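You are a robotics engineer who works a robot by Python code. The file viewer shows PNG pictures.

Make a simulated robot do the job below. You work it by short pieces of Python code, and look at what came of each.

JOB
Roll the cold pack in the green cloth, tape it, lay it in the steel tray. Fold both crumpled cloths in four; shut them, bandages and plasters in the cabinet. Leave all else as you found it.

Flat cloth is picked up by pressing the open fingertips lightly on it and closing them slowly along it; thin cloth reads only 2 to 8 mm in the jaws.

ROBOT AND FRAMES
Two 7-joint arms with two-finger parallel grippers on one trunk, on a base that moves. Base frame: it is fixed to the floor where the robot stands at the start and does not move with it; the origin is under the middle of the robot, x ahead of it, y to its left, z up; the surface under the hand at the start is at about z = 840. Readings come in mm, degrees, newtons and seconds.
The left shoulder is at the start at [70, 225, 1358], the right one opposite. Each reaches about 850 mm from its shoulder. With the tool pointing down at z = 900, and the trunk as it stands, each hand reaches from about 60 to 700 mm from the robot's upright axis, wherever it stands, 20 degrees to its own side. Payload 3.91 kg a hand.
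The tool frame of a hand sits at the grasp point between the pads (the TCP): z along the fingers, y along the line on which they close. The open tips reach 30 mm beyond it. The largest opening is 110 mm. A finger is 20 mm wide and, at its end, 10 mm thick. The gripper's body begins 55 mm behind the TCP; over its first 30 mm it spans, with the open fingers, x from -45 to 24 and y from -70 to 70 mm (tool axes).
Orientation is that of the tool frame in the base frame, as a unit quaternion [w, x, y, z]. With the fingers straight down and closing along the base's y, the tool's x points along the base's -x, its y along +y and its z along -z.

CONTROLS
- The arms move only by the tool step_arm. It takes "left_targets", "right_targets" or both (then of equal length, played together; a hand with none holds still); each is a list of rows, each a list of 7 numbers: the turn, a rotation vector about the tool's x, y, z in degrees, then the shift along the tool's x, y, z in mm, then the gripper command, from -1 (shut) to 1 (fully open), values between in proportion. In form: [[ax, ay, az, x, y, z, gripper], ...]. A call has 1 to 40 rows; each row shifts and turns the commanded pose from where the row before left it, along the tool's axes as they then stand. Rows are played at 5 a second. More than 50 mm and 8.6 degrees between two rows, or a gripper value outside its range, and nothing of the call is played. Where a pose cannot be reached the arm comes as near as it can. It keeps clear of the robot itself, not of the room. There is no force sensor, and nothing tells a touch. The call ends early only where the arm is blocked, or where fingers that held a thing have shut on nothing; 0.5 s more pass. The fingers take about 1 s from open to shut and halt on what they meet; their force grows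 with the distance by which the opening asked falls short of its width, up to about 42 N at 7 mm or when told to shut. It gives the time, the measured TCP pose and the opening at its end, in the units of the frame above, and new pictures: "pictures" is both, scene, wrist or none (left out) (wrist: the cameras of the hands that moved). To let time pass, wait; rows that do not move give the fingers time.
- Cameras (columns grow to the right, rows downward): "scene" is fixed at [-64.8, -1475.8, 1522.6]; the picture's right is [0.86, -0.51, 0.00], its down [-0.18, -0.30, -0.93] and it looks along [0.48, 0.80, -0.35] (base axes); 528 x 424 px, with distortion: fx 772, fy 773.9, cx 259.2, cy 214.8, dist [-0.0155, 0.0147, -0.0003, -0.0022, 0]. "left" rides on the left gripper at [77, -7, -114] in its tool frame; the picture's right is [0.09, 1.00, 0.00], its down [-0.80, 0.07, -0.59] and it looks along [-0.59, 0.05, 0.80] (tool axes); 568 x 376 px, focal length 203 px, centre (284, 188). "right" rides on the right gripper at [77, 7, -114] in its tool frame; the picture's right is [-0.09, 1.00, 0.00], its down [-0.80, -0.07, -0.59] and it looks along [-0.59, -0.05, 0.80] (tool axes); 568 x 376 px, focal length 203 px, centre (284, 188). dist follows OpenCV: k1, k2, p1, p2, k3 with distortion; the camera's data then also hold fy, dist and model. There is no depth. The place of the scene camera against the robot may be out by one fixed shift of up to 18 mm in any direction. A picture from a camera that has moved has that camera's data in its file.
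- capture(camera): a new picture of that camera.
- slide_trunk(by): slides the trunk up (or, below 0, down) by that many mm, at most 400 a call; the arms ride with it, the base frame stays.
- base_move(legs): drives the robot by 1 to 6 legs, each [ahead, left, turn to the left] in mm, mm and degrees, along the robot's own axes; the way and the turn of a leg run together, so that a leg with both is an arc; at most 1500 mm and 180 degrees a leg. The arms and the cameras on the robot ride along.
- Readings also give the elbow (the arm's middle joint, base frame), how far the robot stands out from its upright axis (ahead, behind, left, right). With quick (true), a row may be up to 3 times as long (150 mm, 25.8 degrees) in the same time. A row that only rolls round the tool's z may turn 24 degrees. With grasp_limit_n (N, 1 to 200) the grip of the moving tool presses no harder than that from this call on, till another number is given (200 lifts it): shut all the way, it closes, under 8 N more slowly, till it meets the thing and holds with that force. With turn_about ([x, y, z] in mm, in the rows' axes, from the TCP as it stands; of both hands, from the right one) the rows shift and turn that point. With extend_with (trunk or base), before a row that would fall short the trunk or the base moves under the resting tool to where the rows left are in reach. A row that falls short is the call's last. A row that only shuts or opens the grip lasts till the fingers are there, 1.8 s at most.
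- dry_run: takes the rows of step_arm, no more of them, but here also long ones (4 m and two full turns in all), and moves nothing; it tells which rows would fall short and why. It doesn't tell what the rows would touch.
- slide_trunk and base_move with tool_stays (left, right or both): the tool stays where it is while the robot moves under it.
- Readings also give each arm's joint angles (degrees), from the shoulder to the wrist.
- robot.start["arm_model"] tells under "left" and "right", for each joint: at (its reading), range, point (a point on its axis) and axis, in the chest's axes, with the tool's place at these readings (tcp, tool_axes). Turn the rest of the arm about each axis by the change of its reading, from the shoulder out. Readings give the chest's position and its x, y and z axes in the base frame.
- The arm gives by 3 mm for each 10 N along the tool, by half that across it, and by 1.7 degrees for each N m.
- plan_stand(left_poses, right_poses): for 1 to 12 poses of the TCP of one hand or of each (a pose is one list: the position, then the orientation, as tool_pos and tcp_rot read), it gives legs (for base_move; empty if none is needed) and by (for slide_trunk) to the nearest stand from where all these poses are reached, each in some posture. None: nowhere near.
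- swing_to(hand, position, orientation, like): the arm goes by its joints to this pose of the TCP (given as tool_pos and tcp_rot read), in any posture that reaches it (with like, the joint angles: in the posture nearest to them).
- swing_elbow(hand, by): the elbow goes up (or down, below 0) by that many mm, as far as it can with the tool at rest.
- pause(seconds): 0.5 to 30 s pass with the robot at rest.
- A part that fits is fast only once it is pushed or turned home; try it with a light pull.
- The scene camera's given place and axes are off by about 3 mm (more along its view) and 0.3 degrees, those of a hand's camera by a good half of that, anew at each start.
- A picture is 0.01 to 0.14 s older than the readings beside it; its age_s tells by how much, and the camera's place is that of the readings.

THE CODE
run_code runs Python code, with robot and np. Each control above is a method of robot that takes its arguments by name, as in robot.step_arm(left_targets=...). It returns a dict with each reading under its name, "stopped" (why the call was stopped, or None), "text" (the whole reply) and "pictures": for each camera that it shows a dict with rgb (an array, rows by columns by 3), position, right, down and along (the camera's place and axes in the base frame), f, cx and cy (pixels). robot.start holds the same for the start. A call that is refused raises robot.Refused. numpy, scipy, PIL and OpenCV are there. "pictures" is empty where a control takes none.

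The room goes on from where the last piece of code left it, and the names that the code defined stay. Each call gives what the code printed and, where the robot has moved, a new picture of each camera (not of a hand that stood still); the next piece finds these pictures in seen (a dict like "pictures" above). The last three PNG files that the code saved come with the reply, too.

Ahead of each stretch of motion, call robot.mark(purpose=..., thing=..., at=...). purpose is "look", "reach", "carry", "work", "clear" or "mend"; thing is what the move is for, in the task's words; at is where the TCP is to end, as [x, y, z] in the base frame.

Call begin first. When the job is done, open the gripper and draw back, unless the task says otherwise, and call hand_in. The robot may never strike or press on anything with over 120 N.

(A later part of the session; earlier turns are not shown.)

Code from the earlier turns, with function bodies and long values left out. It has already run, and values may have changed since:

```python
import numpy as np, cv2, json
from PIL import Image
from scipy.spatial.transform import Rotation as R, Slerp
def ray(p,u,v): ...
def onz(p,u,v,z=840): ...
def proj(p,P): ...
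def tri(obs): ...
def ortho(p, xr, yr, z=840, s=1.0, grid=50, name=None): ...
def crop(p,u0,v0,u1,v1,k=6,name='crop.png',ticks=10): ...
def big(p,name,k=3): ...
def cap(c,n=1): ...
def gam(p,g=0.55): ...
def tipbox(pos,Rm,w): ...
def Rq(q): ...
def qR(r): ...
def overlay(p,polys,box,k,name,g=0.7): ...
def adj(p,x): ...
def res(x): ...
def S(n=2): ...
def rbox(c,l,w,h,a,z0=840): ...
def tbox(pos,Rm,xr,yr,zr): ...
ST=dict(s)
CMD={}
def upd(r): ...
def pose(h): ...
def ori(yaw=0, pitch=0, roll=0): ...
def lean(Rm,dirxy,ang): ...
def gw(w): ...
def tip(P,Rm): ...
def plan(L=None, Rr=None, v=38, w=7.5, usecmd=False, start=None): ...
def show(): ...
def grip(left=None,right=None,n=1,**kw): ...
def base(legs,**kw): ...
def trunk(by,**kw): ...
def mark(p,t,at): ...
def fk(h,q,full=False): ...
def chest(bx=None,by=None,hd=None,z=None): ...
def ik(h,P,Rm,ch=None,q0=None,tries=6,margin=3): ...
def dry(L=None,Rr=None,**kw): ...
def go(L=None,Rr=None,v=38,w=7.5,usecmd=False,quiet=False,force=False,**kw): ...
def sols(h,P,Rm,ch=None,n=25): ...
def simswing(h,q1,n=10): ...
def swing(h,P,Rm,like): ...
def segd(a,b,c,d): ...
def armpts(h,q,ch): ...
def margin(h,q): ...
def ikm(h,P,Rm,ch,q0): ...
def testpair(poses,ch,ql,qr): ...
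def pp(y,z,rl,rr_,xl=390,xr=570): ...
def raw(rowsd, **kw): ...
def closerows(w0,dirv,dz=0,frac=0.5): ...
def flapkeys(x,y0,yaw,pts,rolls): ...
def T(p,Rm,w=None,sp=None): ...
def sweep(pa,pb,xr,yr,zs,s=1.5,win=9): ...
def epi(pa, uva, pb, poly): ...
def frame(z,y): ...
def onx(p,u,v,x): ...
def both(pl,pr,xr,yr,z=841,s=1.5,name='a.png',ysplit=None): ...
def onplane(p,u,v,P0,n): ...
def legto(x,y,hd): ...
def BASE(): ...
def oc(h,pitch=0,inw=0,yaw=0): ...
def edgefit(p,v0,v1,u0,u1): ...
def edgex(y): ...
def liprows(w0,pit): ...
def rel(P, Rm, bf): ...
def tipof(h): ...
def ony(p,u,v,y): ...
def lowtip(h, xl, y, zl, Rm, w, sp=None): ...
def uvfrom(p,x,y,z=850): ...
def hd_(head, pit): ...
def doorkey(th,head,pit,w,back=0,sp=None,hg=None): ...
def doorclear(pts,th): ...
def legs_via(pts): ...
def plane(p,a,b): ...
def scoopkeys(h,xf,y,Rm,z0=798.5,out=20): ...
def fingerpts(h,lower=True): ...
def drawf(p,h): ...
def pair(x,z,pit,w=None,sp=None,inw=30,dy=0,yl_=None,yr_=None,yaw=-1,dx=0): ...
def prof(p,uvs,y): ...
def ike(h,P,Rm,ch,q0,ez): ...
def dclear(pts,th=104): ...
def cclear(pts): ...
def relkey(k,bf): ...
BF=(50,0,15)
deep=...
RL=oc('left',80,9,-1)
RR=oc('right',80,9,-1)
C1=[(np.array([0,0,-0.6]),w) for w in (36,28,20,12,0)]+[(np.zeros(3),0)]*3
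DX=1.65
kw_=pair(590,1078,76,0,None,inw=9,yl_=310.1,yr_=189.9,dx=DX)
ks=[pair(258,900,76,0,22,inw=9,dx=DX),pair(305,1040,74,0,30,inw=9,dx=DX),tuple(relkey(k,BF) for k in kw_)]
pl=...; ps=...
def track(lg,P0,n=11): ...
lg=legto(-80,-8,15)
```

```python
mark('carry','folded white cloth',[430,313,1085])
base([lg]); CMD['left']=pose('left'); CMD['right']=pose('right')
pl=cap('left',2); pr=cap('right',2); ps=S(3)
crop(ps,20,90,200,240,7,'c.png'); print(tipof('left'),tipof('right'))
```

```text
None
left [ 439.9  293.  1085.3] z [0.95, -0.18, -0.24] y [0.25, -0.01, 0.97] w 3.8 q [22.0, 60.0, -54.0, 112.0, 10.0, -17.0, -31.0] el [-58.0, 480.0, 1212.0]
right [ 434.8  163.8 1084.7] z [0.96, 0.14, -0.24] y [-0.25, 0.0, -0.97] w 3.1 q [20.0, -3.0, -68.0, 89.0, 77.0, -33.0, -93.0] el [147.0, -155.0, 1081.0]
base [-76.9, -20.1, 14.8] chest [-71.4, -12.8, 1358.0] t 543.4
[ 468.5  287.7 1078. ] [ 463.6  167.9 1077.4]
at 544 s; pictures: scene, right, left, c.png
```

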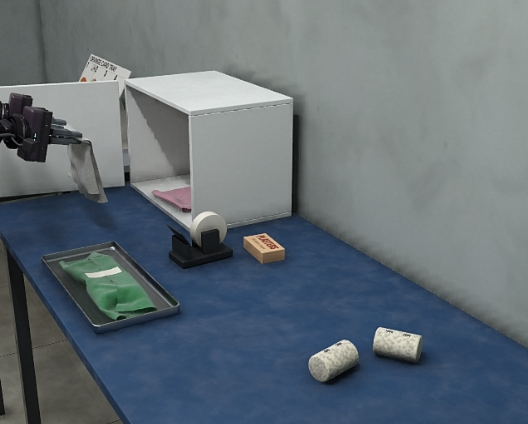

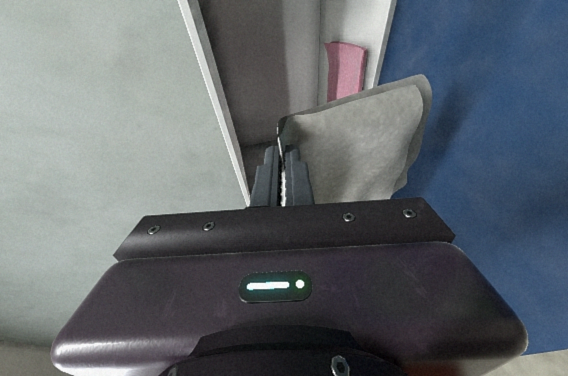

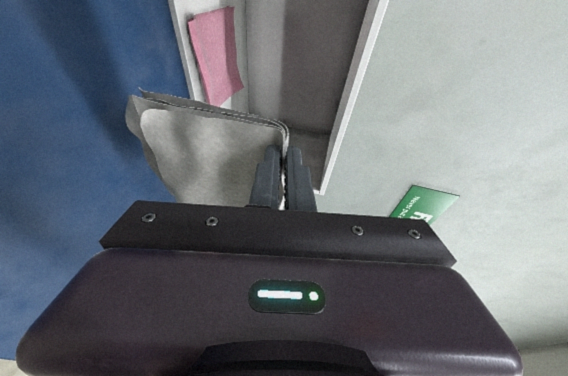

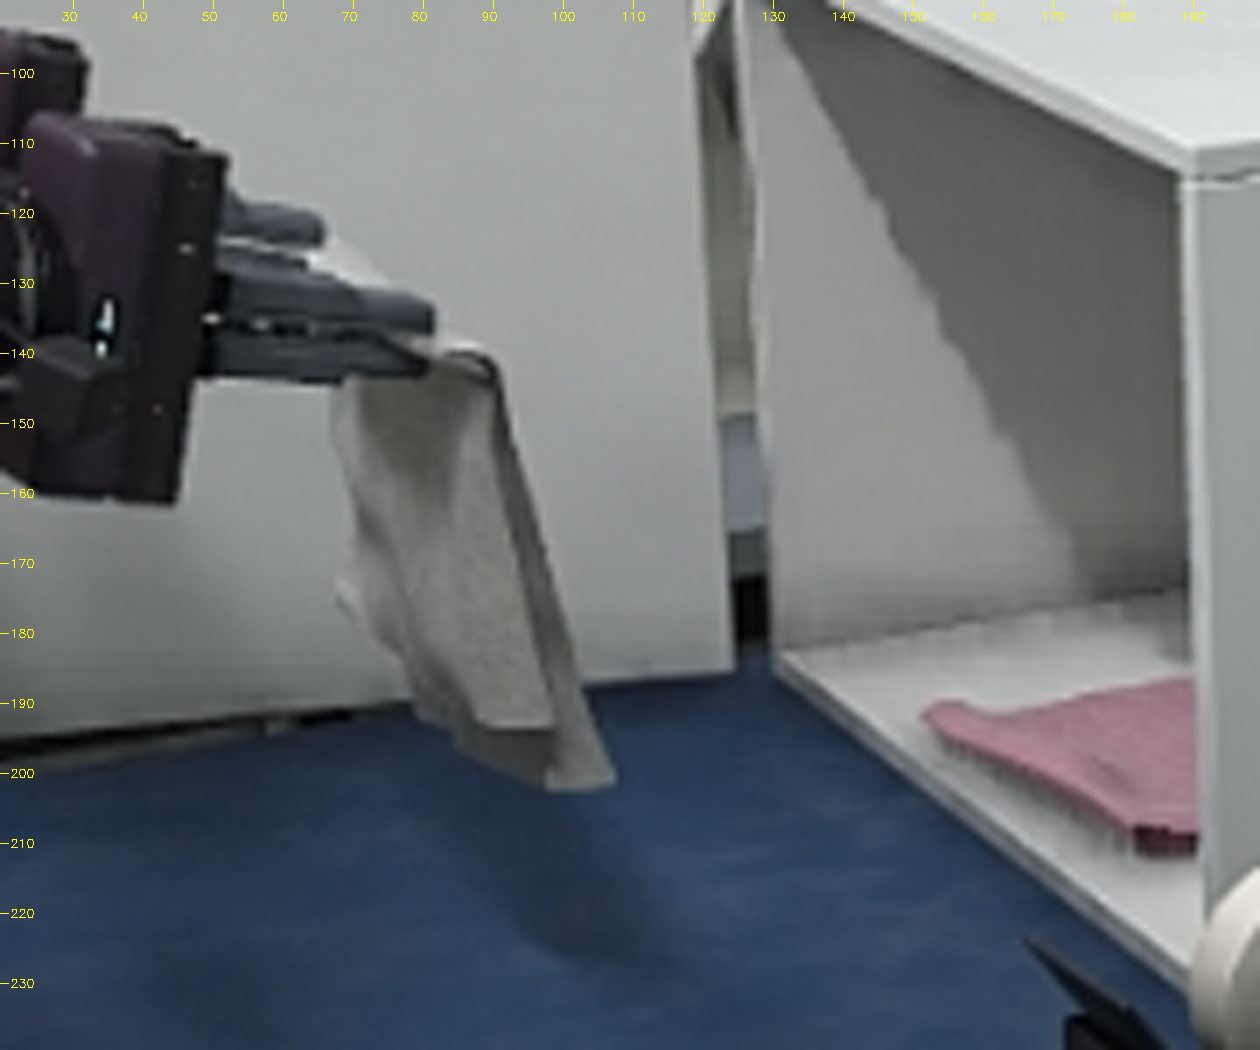

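```python
tr=tipof('right'); tl=tipof('left')
for a in [[(pr,425,74),(ps,107.3,201.5)],[(pr,418,86.5),(ps,98.5,193)],[(pl,141,112),(ps,68,173)]]:
    X,e=tri(a); print(X, X-(tr if a[0][0] is pr else tl),e)
print('pink far right corner',tri([(pr,324.5,43),(pl,243.5,87)]),'far left',tri([(pl,234,7),(pr,328,99)]))
crop(pl,100,0,300,200,5,'a.png'); crop(pr,280,20,460,200,6,'b.png')
```

```text
[508.3 142.6 923.7] [  44.7  -25.3 -153.7] [array([0.3, 0. ]), array([ 0.1, -0.1])]
[489.1 144.3 947. ] [  25.5  -23.6 -130.4] [array([-0.4, -0. ]), array([-0.1,  0.1])]
[468.7 300.8 955.2] [   0.2   13.1 -122.7] [array([ 1.9, -0.3]), array([-0.4,  0.4])]
pink far right corner (array([869.4, 171.3, 868.9]), [array([ 1.2, -0.1]), array([1.1, 0.1])]) far left (array([920.7, 325.6, 831. ]), [array([-0.1, -0. ]), array([-0., -0.])])
at 544 s; pictures: a.png, b.png
```

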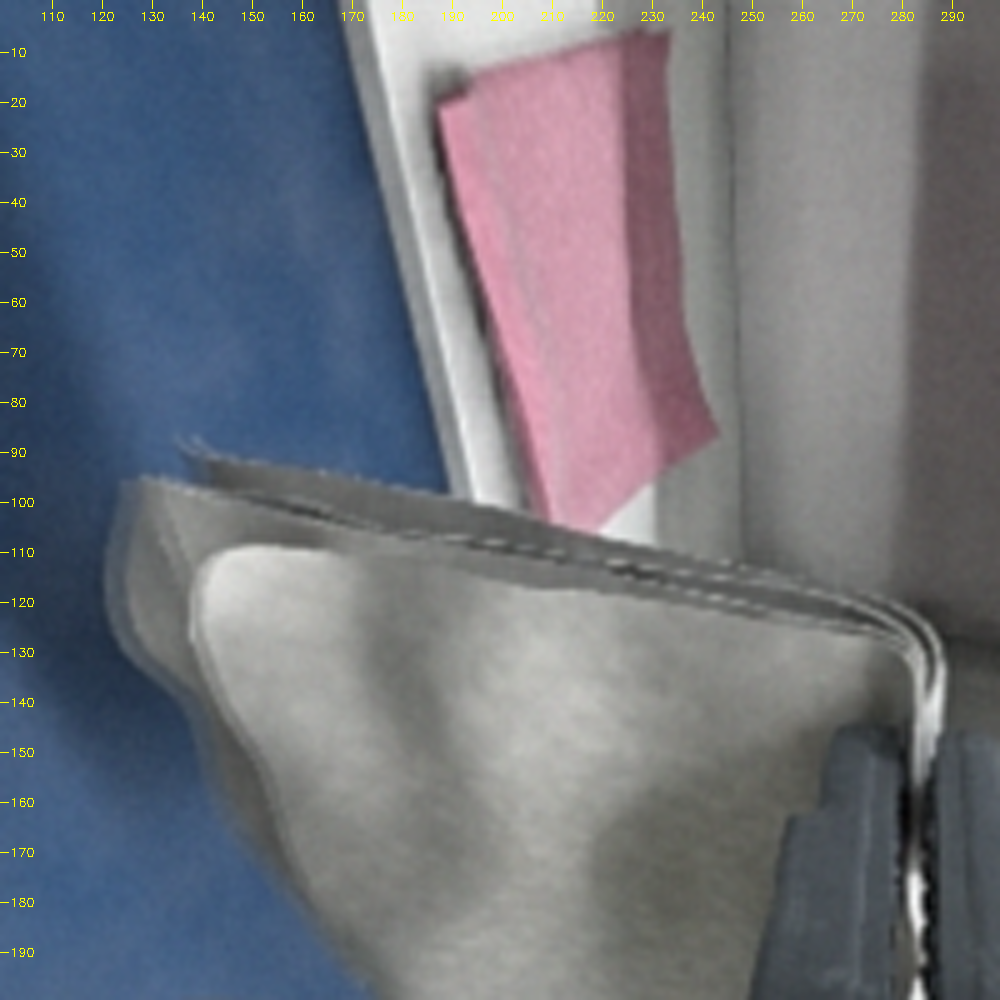

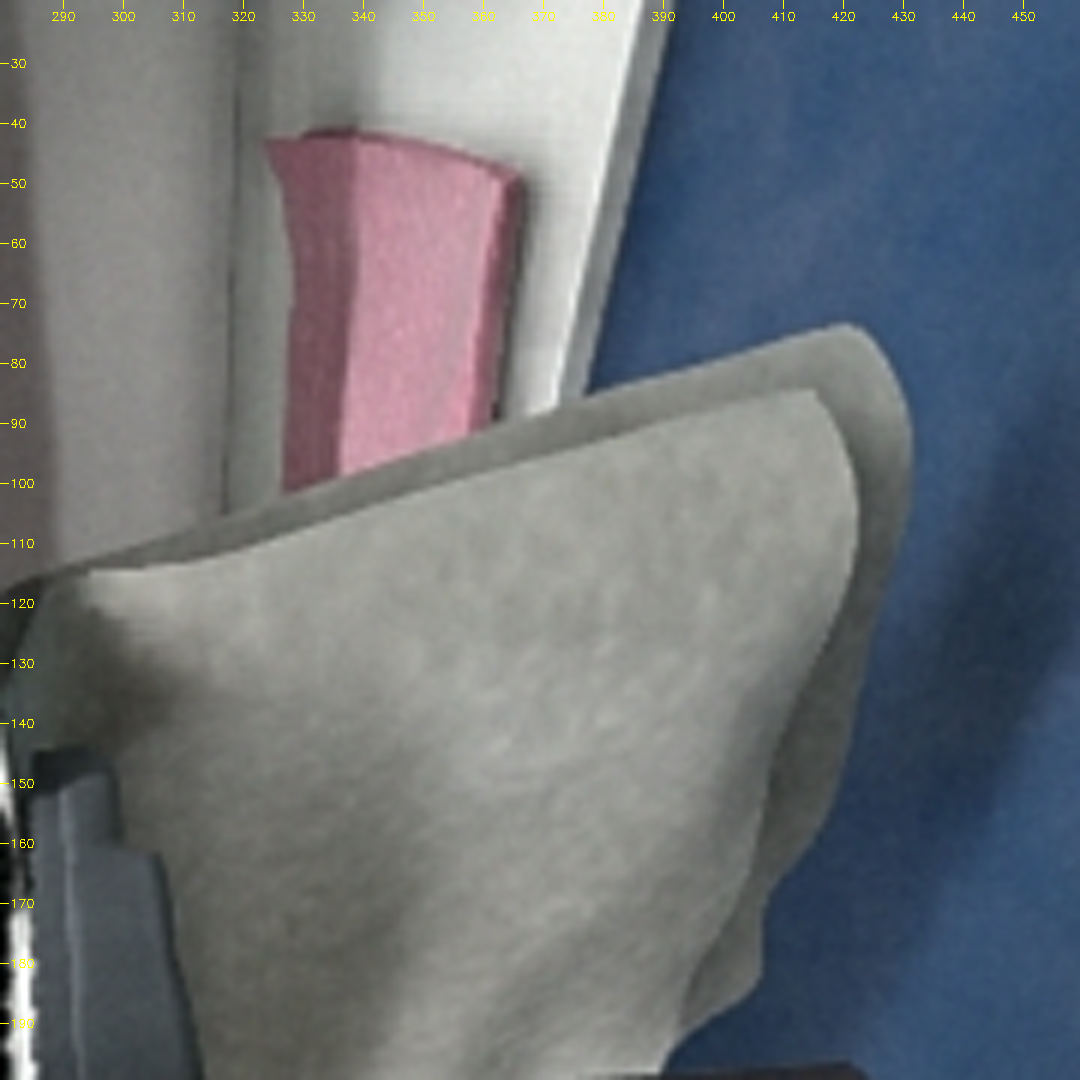

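```python
mark('carry','folded white cloth',[850,311,1025])
base([legto(146,-6,15.4)]); CMD['left']=pose('left'); CMD['right']=pose('right')
print(tipof('left'),tipof('right'))
yl,yr=307.2,187.0
lay=[pair(x,z,p,0,sp,inw=9,dx=DX) for x,z,p,sp in [(740,1037,83,20),(825,1032,85,22),(879,1020,85,12),(864,999,84,12),(843,985,81,14),(813,972,77,16),(770,944,70,18),(738,908,58,16),(720,880,49,12)]]
if dry(L=[k[0] for k in lay],Rr=[k[1] for k in lay],usecmd=True) and tipof('left')[0]<700:
    go(L=[k[0] for k in lay[:3]],Rr=[k[1] for k in lay[:3]],usecmd=True); show()
    ch=chest(); print('clear',dclear(armpts('left',ST['left_joint angles'],ch)),cclear(armpts('right',ST['right_joint angles'],ch)))
    pl=cap('left',3); pr=cap('right',3)
    Image.fromarray(cv2.resize(pl['rgb'],None,fx=2.2,fy=2.2,interpolation=cv2.INTER_CUBIC)).save('a.png')
    Image.fromarray(cv2.resize(pr['rgb'],None,fx=2.2,fy=2.2,interpolation=cv2.INTER_CUBIC)).save('b.png')
```

```text
None
left [ 661.8  313.8 1085.4] z [0.96, -0.16, -0.24] y [0.25, -0.0, 0.97] w 3.8 q [22.0, 60.0, -54.0, 112.0, 10.0, -17.0, -31.0] el [161.0, 495.0, 1213.0]
right [ 658.4  184.7 1084.9] z [0.96, 0.15, -0.24] y [-0.25, 0.0, -0.97] w 3.1 q [20.0, -4.0, -68.0, 89.0, 77.0, -33.0, -93.0] el [375.0, -137.0, 1081.0]
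base [152.1, -4.0, 15.6] chest [154.9, -0.2, 1358.0] t 546.7
[ 690.5  308.9 1078.1] [ 687.1  189.2 1077.6]
27 rows: every row is in reach
left 14 rows; at [ 852.4  312.4 1022.3] err [ 0.2 -0.  -0.3] ang 0.3 w 3.8
right 14 rows; at [ 847.3  182.5 1023.2] err [ 0.5 -0.3  0.6] ang 0.2 w 3.1
left [ 852.4  312.4 1022.3] z [0.98, -0.17, -0.09] y [0.09, -0.0, 1.0] w 3.8 q [42.0, 22.0, -57.0, 55.0, 10.0, 8.0, -40.0] el [321.0, 379.0, 1153.0]
right [ 847.3  182.5 1023.2] z [0.99, 0.14, -0.08] y [-0.08, 0.0, -1.0] w 3.1 q [37.0, -9.0, -55.0, 43.0, 50.0, -14.0, -60.0] el [439.0, -92.0, 1129.0]
base [152.1, -4.1, 15.6] chest [156.9, -0.6, 1358.0] t 551.3
clear 105 94
at 553 s; pictures: scene, right, left, a.png, b.png
```

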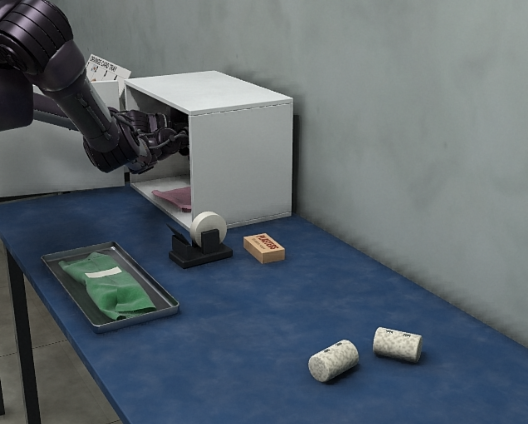

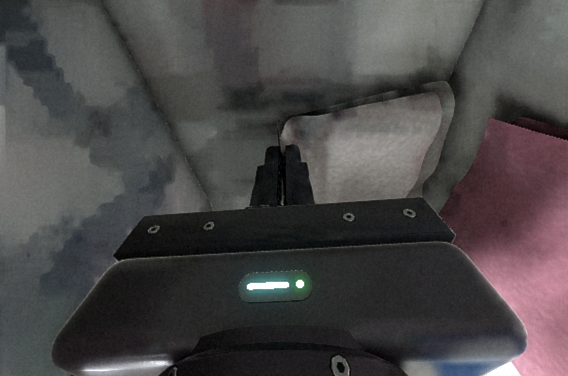

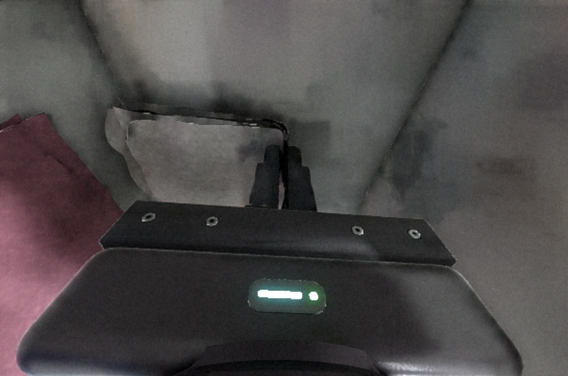

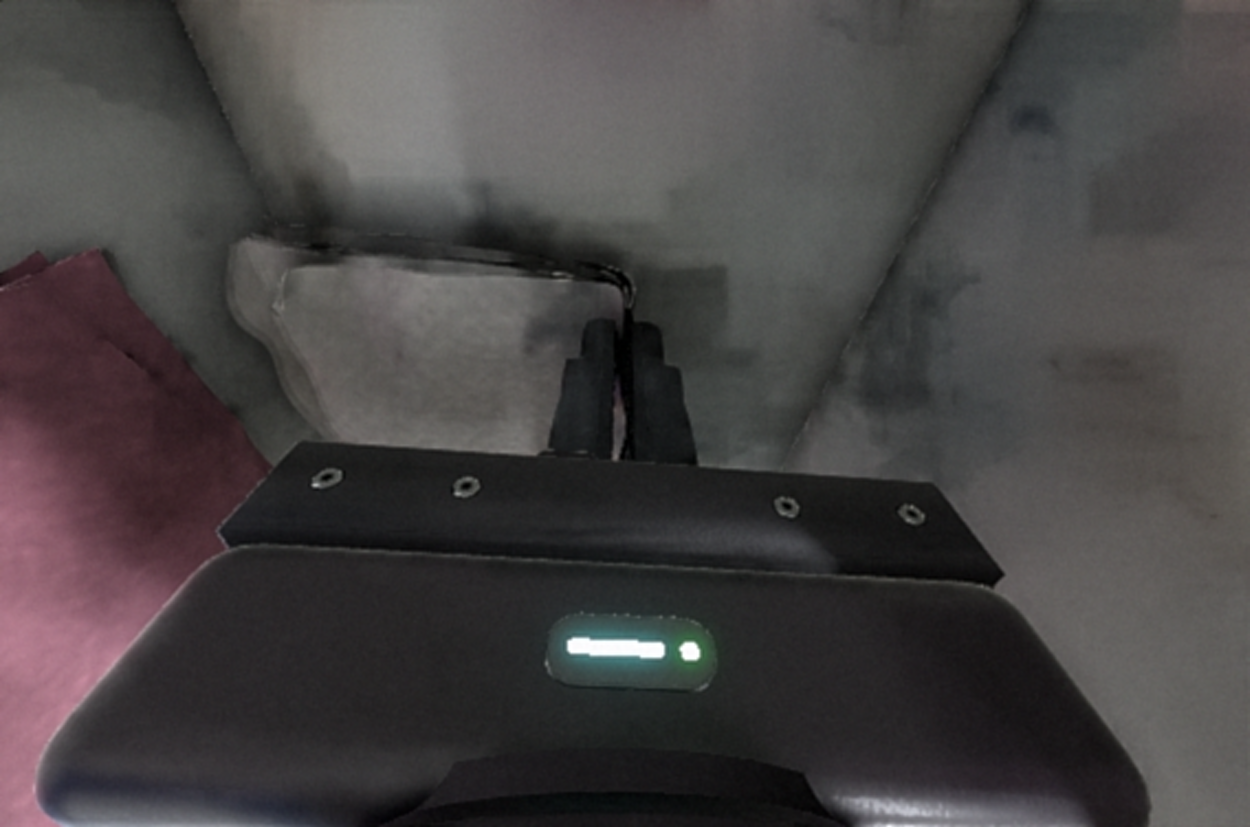

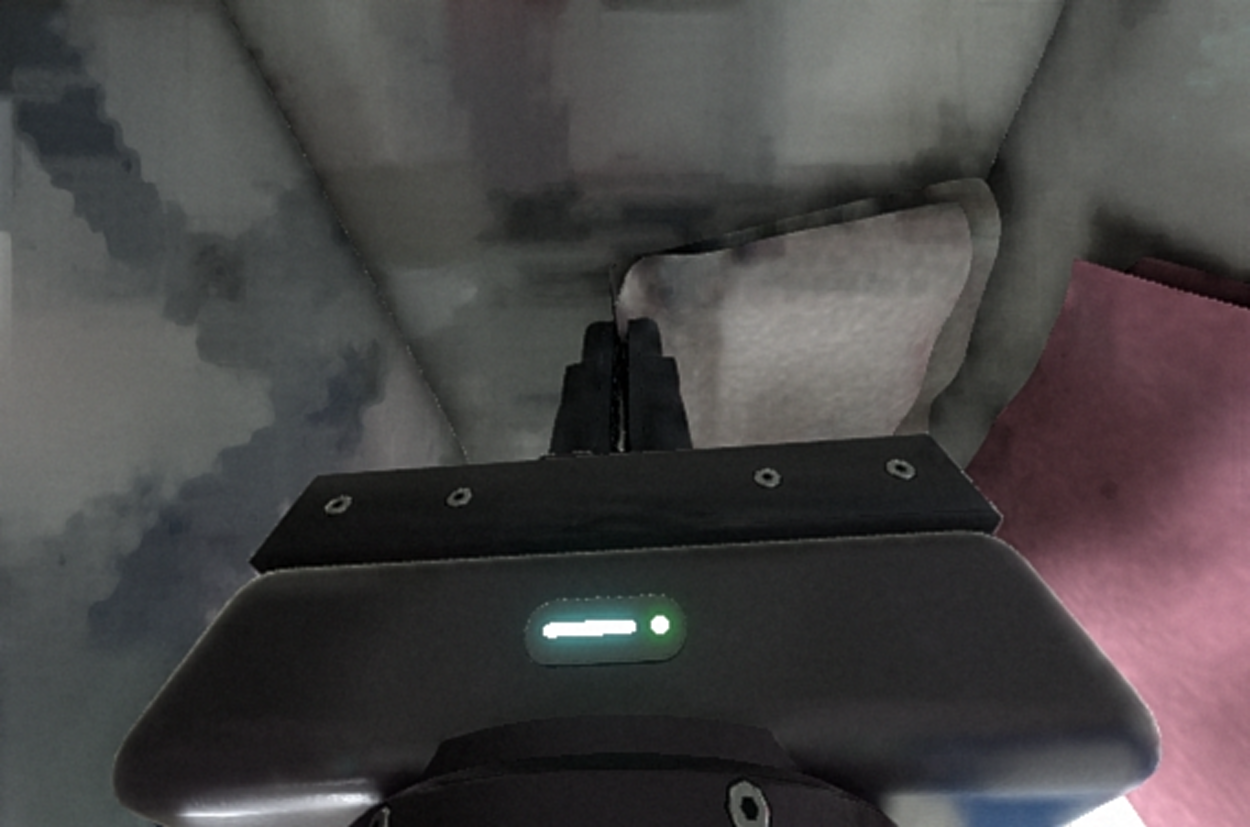

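```python
lay=[pair(x,z,p,0,sp,inw=9,dx=DX) for x,z,p,sp in [(860,1004,84,12),(838,991,81,13),(810,976,77,15),(770,946,70,18),(738,909,58,16),(720,880,49,12)]]
mark('carry','folded white cloth',lay[-1][0][0])
go(L=[k[0] for k in lay[:4]],Rr=[k[1] for k in lay[:4]],usecmd=True)
pl=cap('left',3); pr=cap('right',3)
crop(pl,130,40,330,240,5,'a.png'); crop(pr,240,40,440,240,5,'b.png')
```

```text
left 10 rows; at [745.1 312.1 957.4] err [ 0.2 -0.3  1.3] ang 0.2 w 3.8
right 10 rows; at [738.6 181.9 957.6] err [-0.8 -0.9  1.5] ang 0.2 w 3.1
at 556 s; pictures: scene, right, left, a.png, b.png
```

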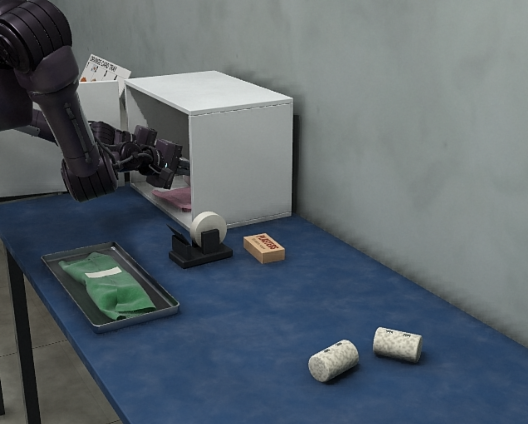

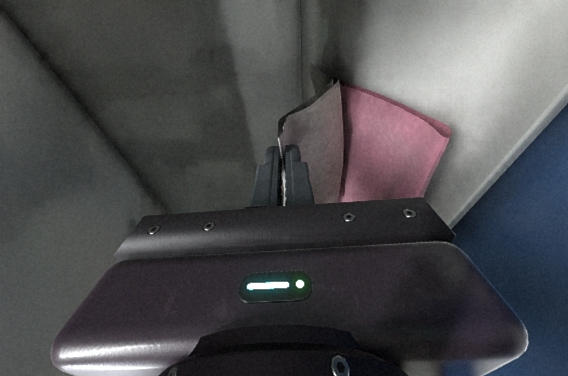

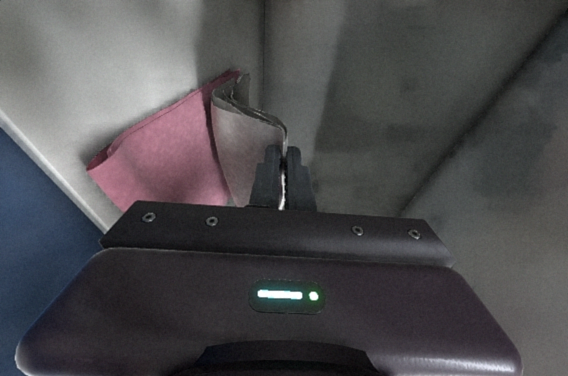

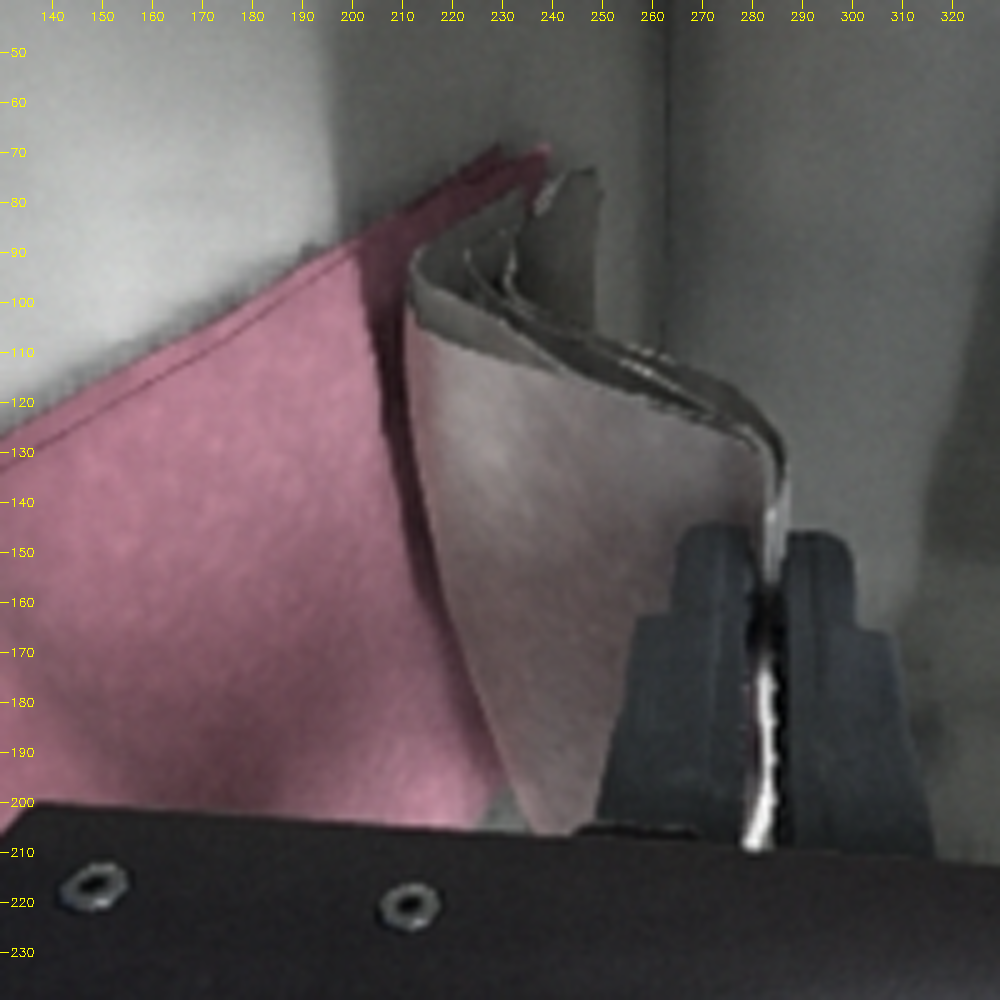

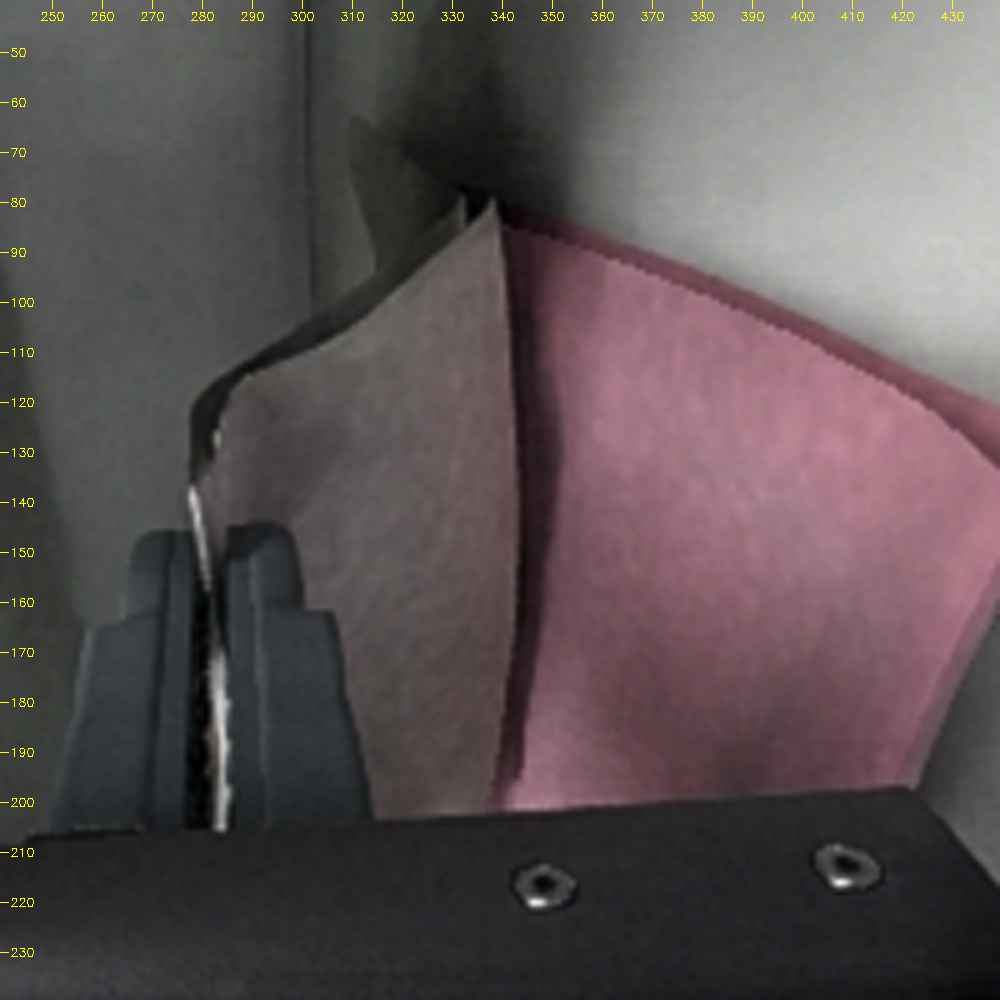

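```python
go(L=[k[0] for k in lay[4:]],Rr=[k[1] for k in lay[4:]],usecmd=True)
out=[pair(x,z,p,w,sp,inw=9,dx=DX) for x,z,p,w,sp in [(719,883,49,20,8),(709,888,49,24,10),(683,906,49,26,18),(640,960,48,40,30)]]
mark('clear','folded white cloth',out[-1][0][0])
grip(left=13,right=13)
go(L=[k[0] for k in out],Rr=[k[1] for k in out],usecmd=True); show()
pl=cap('left',3); pr=cap('right',3); ps=S(3)
crop(pl,200,30,400,230,5,'a.png'); crop(pr,170,30,370,230,5,'b.png')
Image.fromarray(np.concatenate([ortho(pl,(660,960),(110,390),862,2.4,50),ortho(pr,(660,960),(110,390),862,2.4,50)],1)).save('c.png')
```

```text
left 7 rows; at [700.5 311.9 900.5] err [ 0.1 -0.4  1.1] ang 0.1 w 3.8
right 7 rows; at [694.7 181.8 900. ] err [-0.2 -0.9  0.6] ang 0.2 w 3.1
grip 12.6 13.3 None
left 8 rows; at [620.5 311.9 980.6] err [-0.2 -0.4  0.8] ang 0.3 w 39.5
right 8 rows; at [614.6 182.  980.7] err [-0.7 -0.7  0.9] ang 0.4 w 40.2
left [620.5 311.9 980.6] z [0.73, -0.17, -0.66] y [0.67, -0.01, 0.74] w 39.5 q [26.0, 59.0, -54.0, 108.0, -20.0, -26.0, -16.0] el [173.0, 493.0, 1211.0]
right [614.6 182.  980.7] z [0.74, 0.15, -0.66] y [-0.67, 0.01, -0.75] w 40.2 q [14.0, -5.0, -63.0, 87.0, 72.0, -53.0, -87.0] el [345.0, -138.0, 1073.0]
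base [152.1, -4.1, 15.6] chest [154.2, -0.4, 1358.5] t 561.1
at 561 s; pictures: scene, right, left, a.png, b.png, c.png
```

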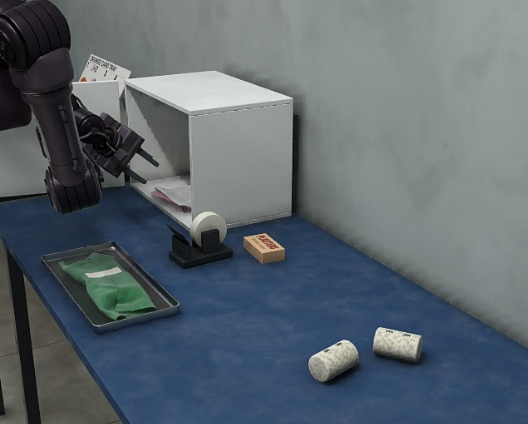

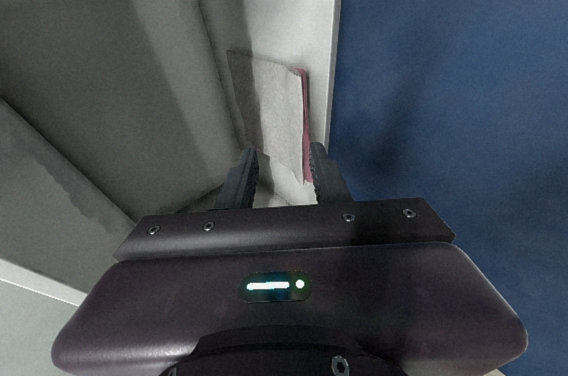

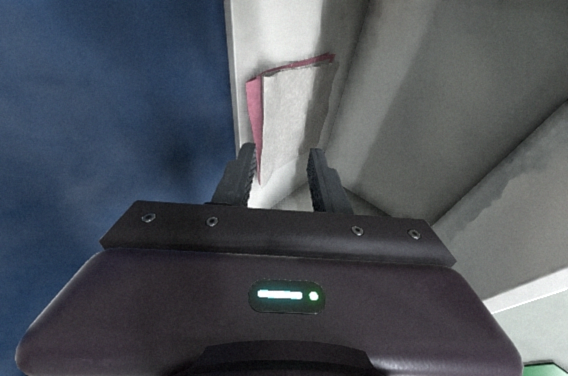

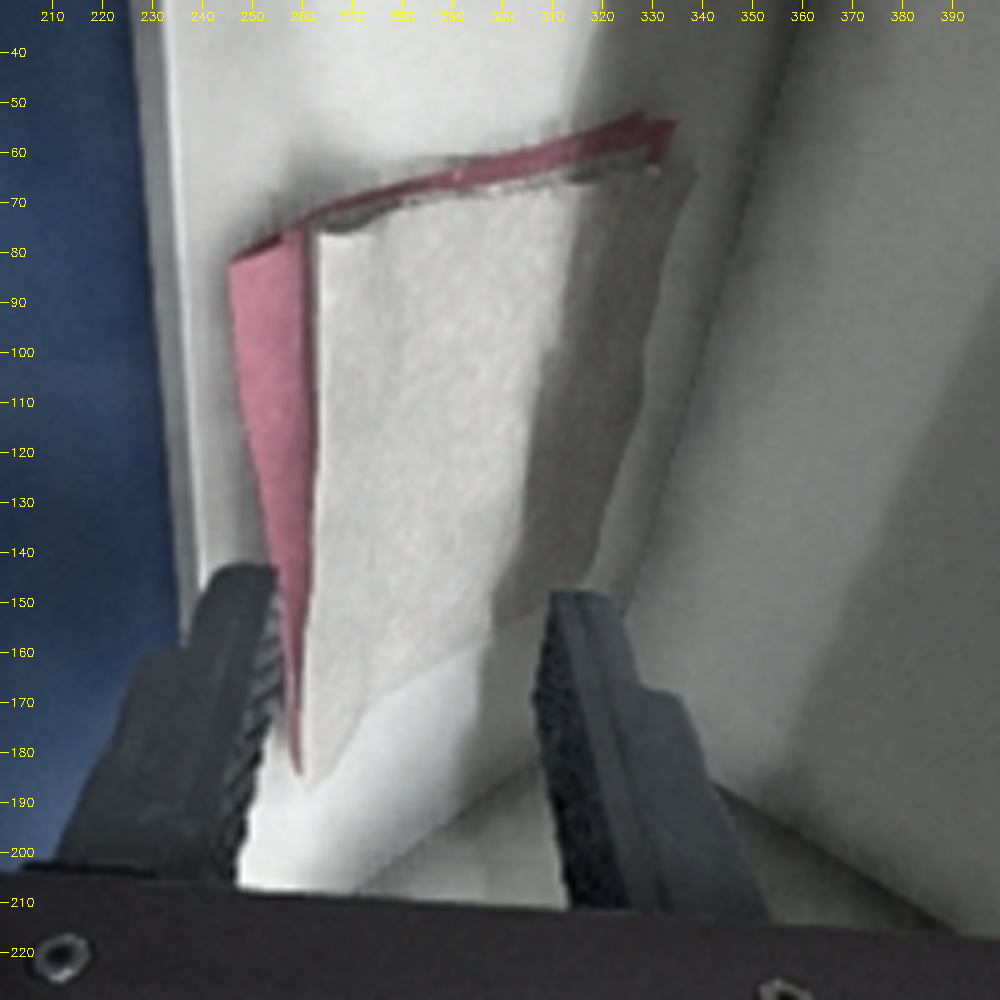

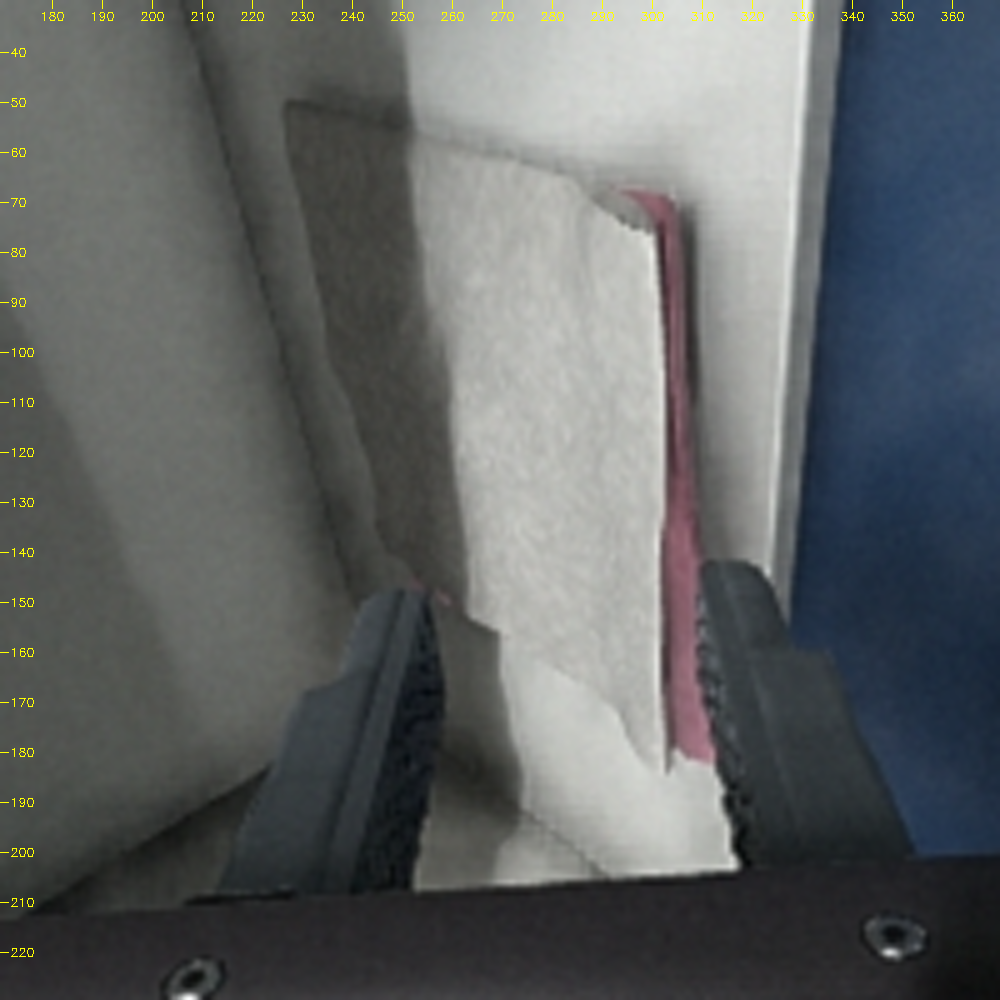

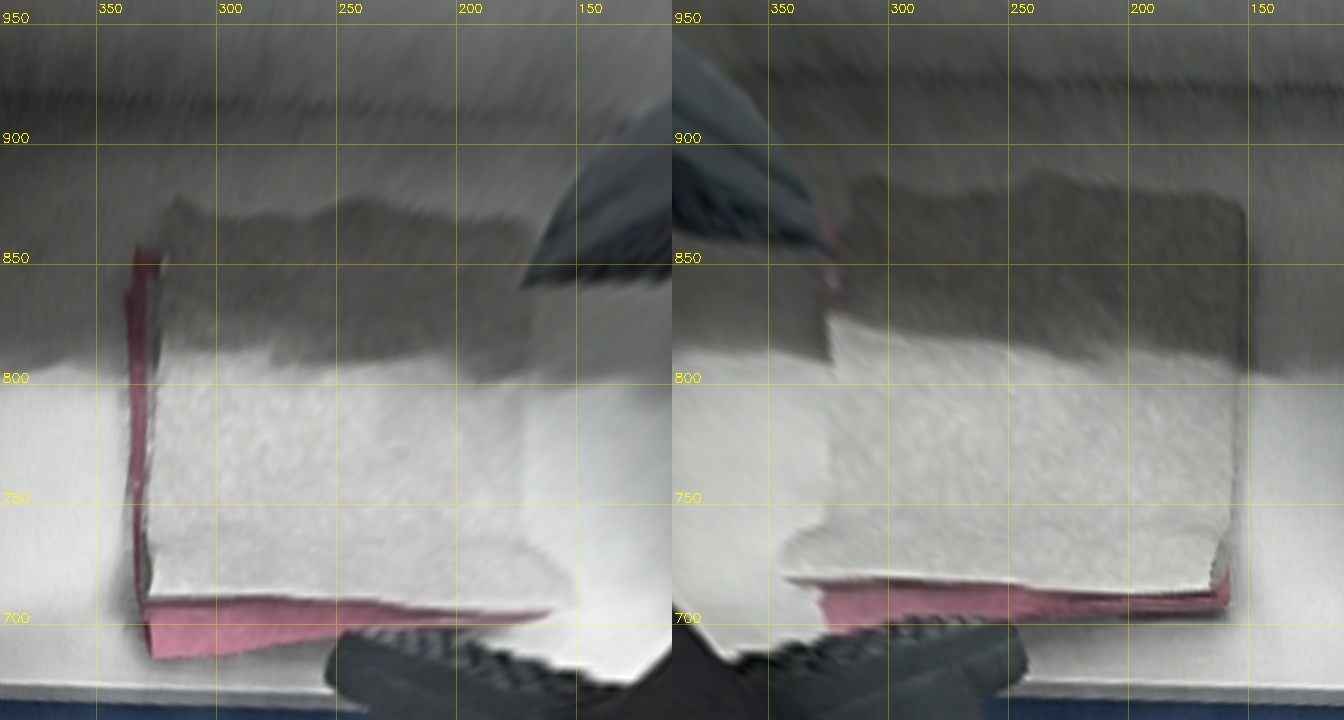

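```python
ps=S(5); crop(ps,235,222,295,272,16,'a.png'); crop(ps,300,318,430,392,9,'b.png')
b0=onz(ps,262.3,262.7,840); b1=onz(ps,284.3,259.5,840); print(b0,b1)
h=ony(ps,262.3,251.3,b0[1]); print('top',h)
C=np.array([onz(ps,*uv,h[2]) for uv in [(243.3,236.6),(265,232.8),(284.5,248.6),(262.3,251.3)]]); print(C, C.mean(0), np.linalg.norm(np.diff(np.r_[C,C[:1]],axis=0),axis=1), np.degrees(np.arctan2(*((C[0]+C[1]-C[2]-C[3])[[1,0]]))))
```

```text
[ 730.8 -181.   840. ] [ 780.3 -191.9  840. ]
top [ 730.9 -181.   866.7]
[[ 737.6  -88.1  866.7]
 [ 790.8  -94.6  866.7]
 [ 779.3 -193.9  866.7]
 [ 730.9 -181.   866.7]] [ 759.7 -139.4  866.7] [53.6 99.9 50.1 93.1] 84.61793880687772
at 561 s; pictures: a.png, b.png
```

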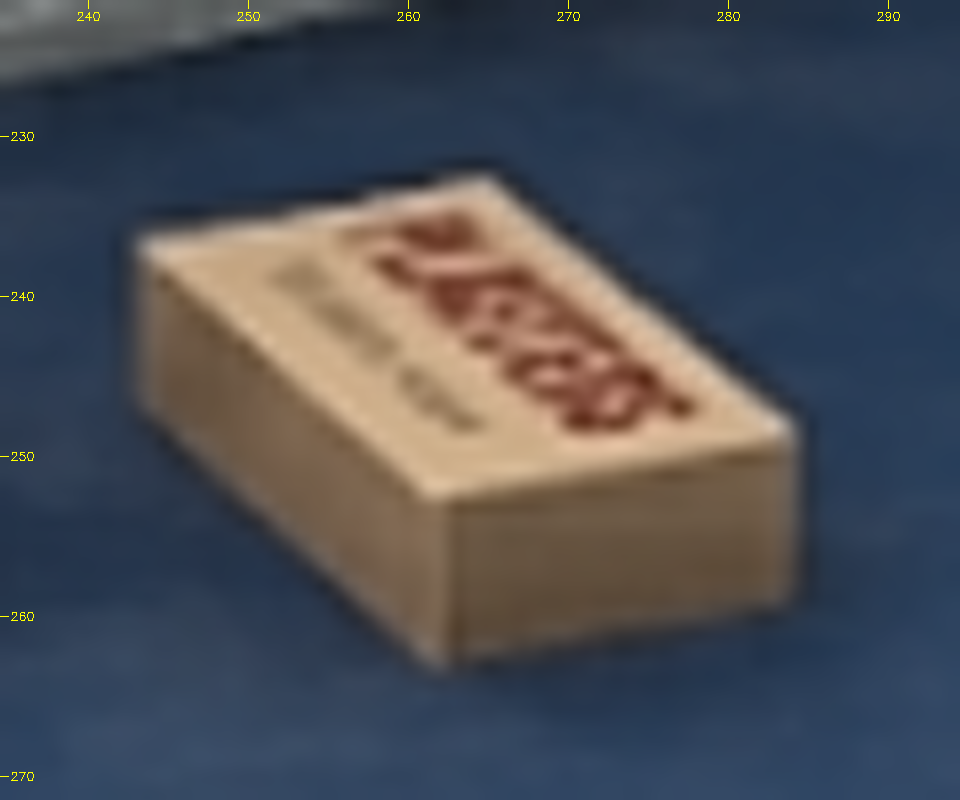

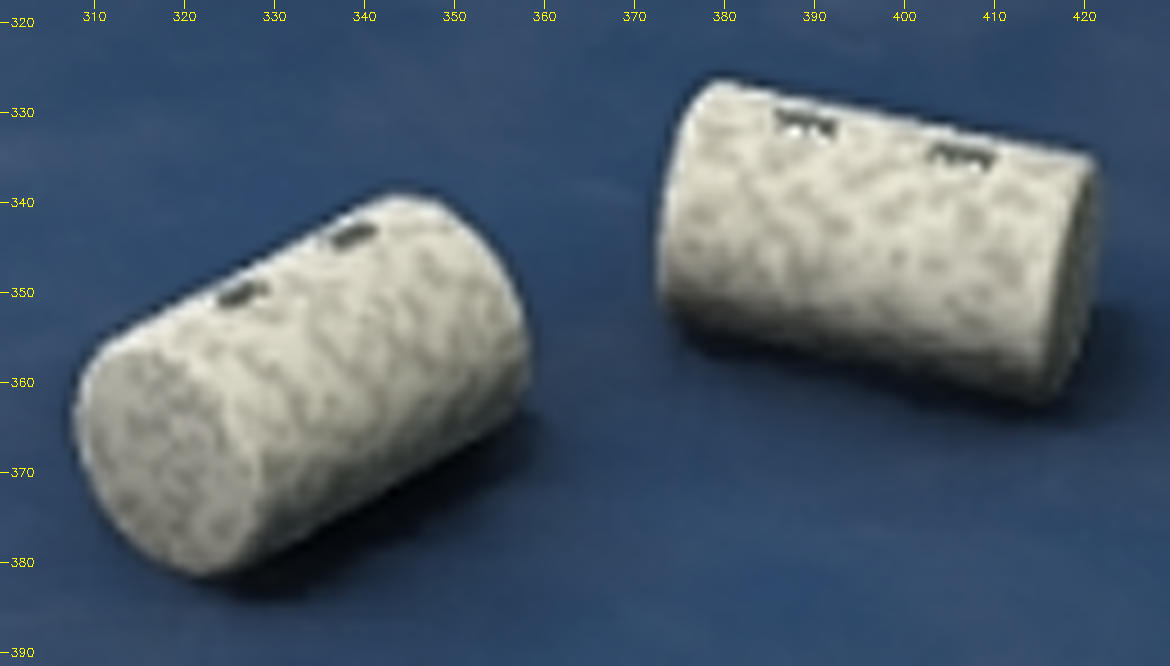

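```python
def hk(x,y,z,head,pit,w=None,sp=None): return T([x,y,z],hd_(head,pit),w,sp)
u=np.array([np.cos(np.radians(83)),np.sin(np.radians(83))]); g=np.array([760,-140.])-u*10
Ra=R.from_euler('z',30,degrees=True)*ori(135,50)
pickR=[T([600,50,1020],Ra,60),hk(690,-130,1000,65,50,75),hk(*(g-u*60),912,83,50,80),hk(*g,852,83,50,80)]
placeR=[hk(*(g-u*15),900,83,50),hk(690,-120,990,60,50),hk(600,40,1000,20,50),hk(640,130,930,-8,52),hk(815,107,868,-8,52)]
dry(Rr=pickR,usecmd=True)
for hd in (-8,0):
    placeR[-2:]=[hk(640,107+175*np.tan(np.radians(-hd)),930,hd,52),hk(815,107,868,hd,52)]
    rows,_=plan(None,pickR+placeR,v=48,w=8.3,usecmd=True); rw=rows['right']; print(len(rw))
    print(robot.dry_run(right_targets=rw[:40])['text'])
ch=chest()
for hd in (-8,0):
  for ez in (-50,-75,-100,-120):
    k=hk(815,107,868,hd,52); e,q=ike('right',k[0],k[1],ch,[40,10,ez,60,30,-30,0],ez); b=armpts('right',q,ch); print(hd,ez,round(e,1),q.round(),b[1].round(),b[2].round(),cclear(b))
```

```text
26 rows: every row is in reach
44
every row is in reach
43
every row is in reach
-8 -50 0.0 [  32.   -4.  -56.   47.   41.  -49. -137.] [ 431. -118. 1113.] [ 574.  102. 1002.] 95
-8 -75 0.0 [  41.    5.  -75.   52.   24.  -60. -108.] [ 472. -151. 1135.] [ 594.   76. 1011.] 82
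-8 -100 0.0 [  59.    6. -100.   52.  -23.  -60.  -48.] [ 527. -140. 1202.] [ 635.   84. 1061.] 53
-8 -120 0.0 [  69.   -3. -120.   46.  -42.  -48.  -16.] [ 534.  -94. 1241.] [ 635.  117. 1077.] 63
0 -50 0.0 [  30.    2.  -56.   55.   34.  -46. -139.] [ 429. -152. 1104.] [ 576.   71. 1003.] 73
0 -75 0.0 [  40.   11.  -75.   58.   19.  -55. -109.] [ 475. -181. 1134.] [ 596.   49. 1014.] 65
0 -100 0.0 [  58.   12. -100.   59.  -12.  -57.  -61.] [ 530. -173. 1199.] [ 629.   52. 1053.] 45
0 -120 0.0 [  70.    5. -120.   56.  -31.  -49.  -28.] [ 547. -130. 1246.] [ 634.   81. 1073.] 51
at 561 s; pictures: scene
```

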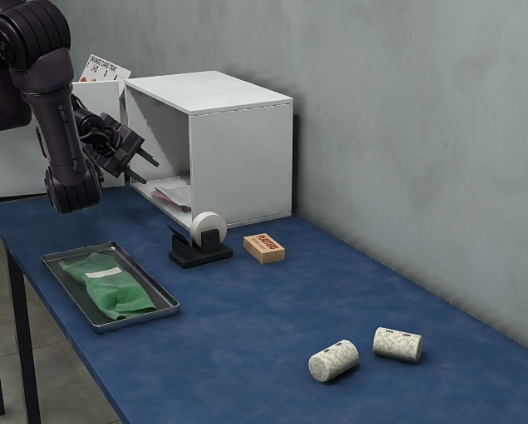

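```python
pickR=[T([600,50,1020],Ra,55),hk(690,-130,1000,65,50,70),hk(*(g-u*55),905,83,50,72)]
mark('reach','plasters',pickR[-1][0])
go(Rr=pickR,usecmd=True); show()
pr=cap('right',3)
ortho(pr,(660,860),(-230,-30),866,4.5,20,'a.png')
```

```text
right 24 rows; at [ 749.5 -227.5  925.2] err [ 0.2 -0.2  0.9] ang 0.1 w 73.1
left [621.1 310.2 981. ] z [0.73, -0.17, -0.66] y [0.67, -0.01, 0.74] w 39.5 q [26.0, 59.0, -54.0, 108.0, -20.0, -26.0, -16.0] el [172.0, 494.0, 1212.0]
right [ 749.5 -227.5  925.2] z [0.09, 0.76, -0.64] y [0.99, -0.12, 0.0] w 73.1 q [38.0, 59.0, -55.0, 57.0, -58.0, 36.0, -168.0] el [455.0, -411.0, 1233.0]
base [152.1, -4.1, 15.6] chest [155.7, -3.4, 1358.4] t 567.1
at 567 s; pictures: scene, right, a.png
```

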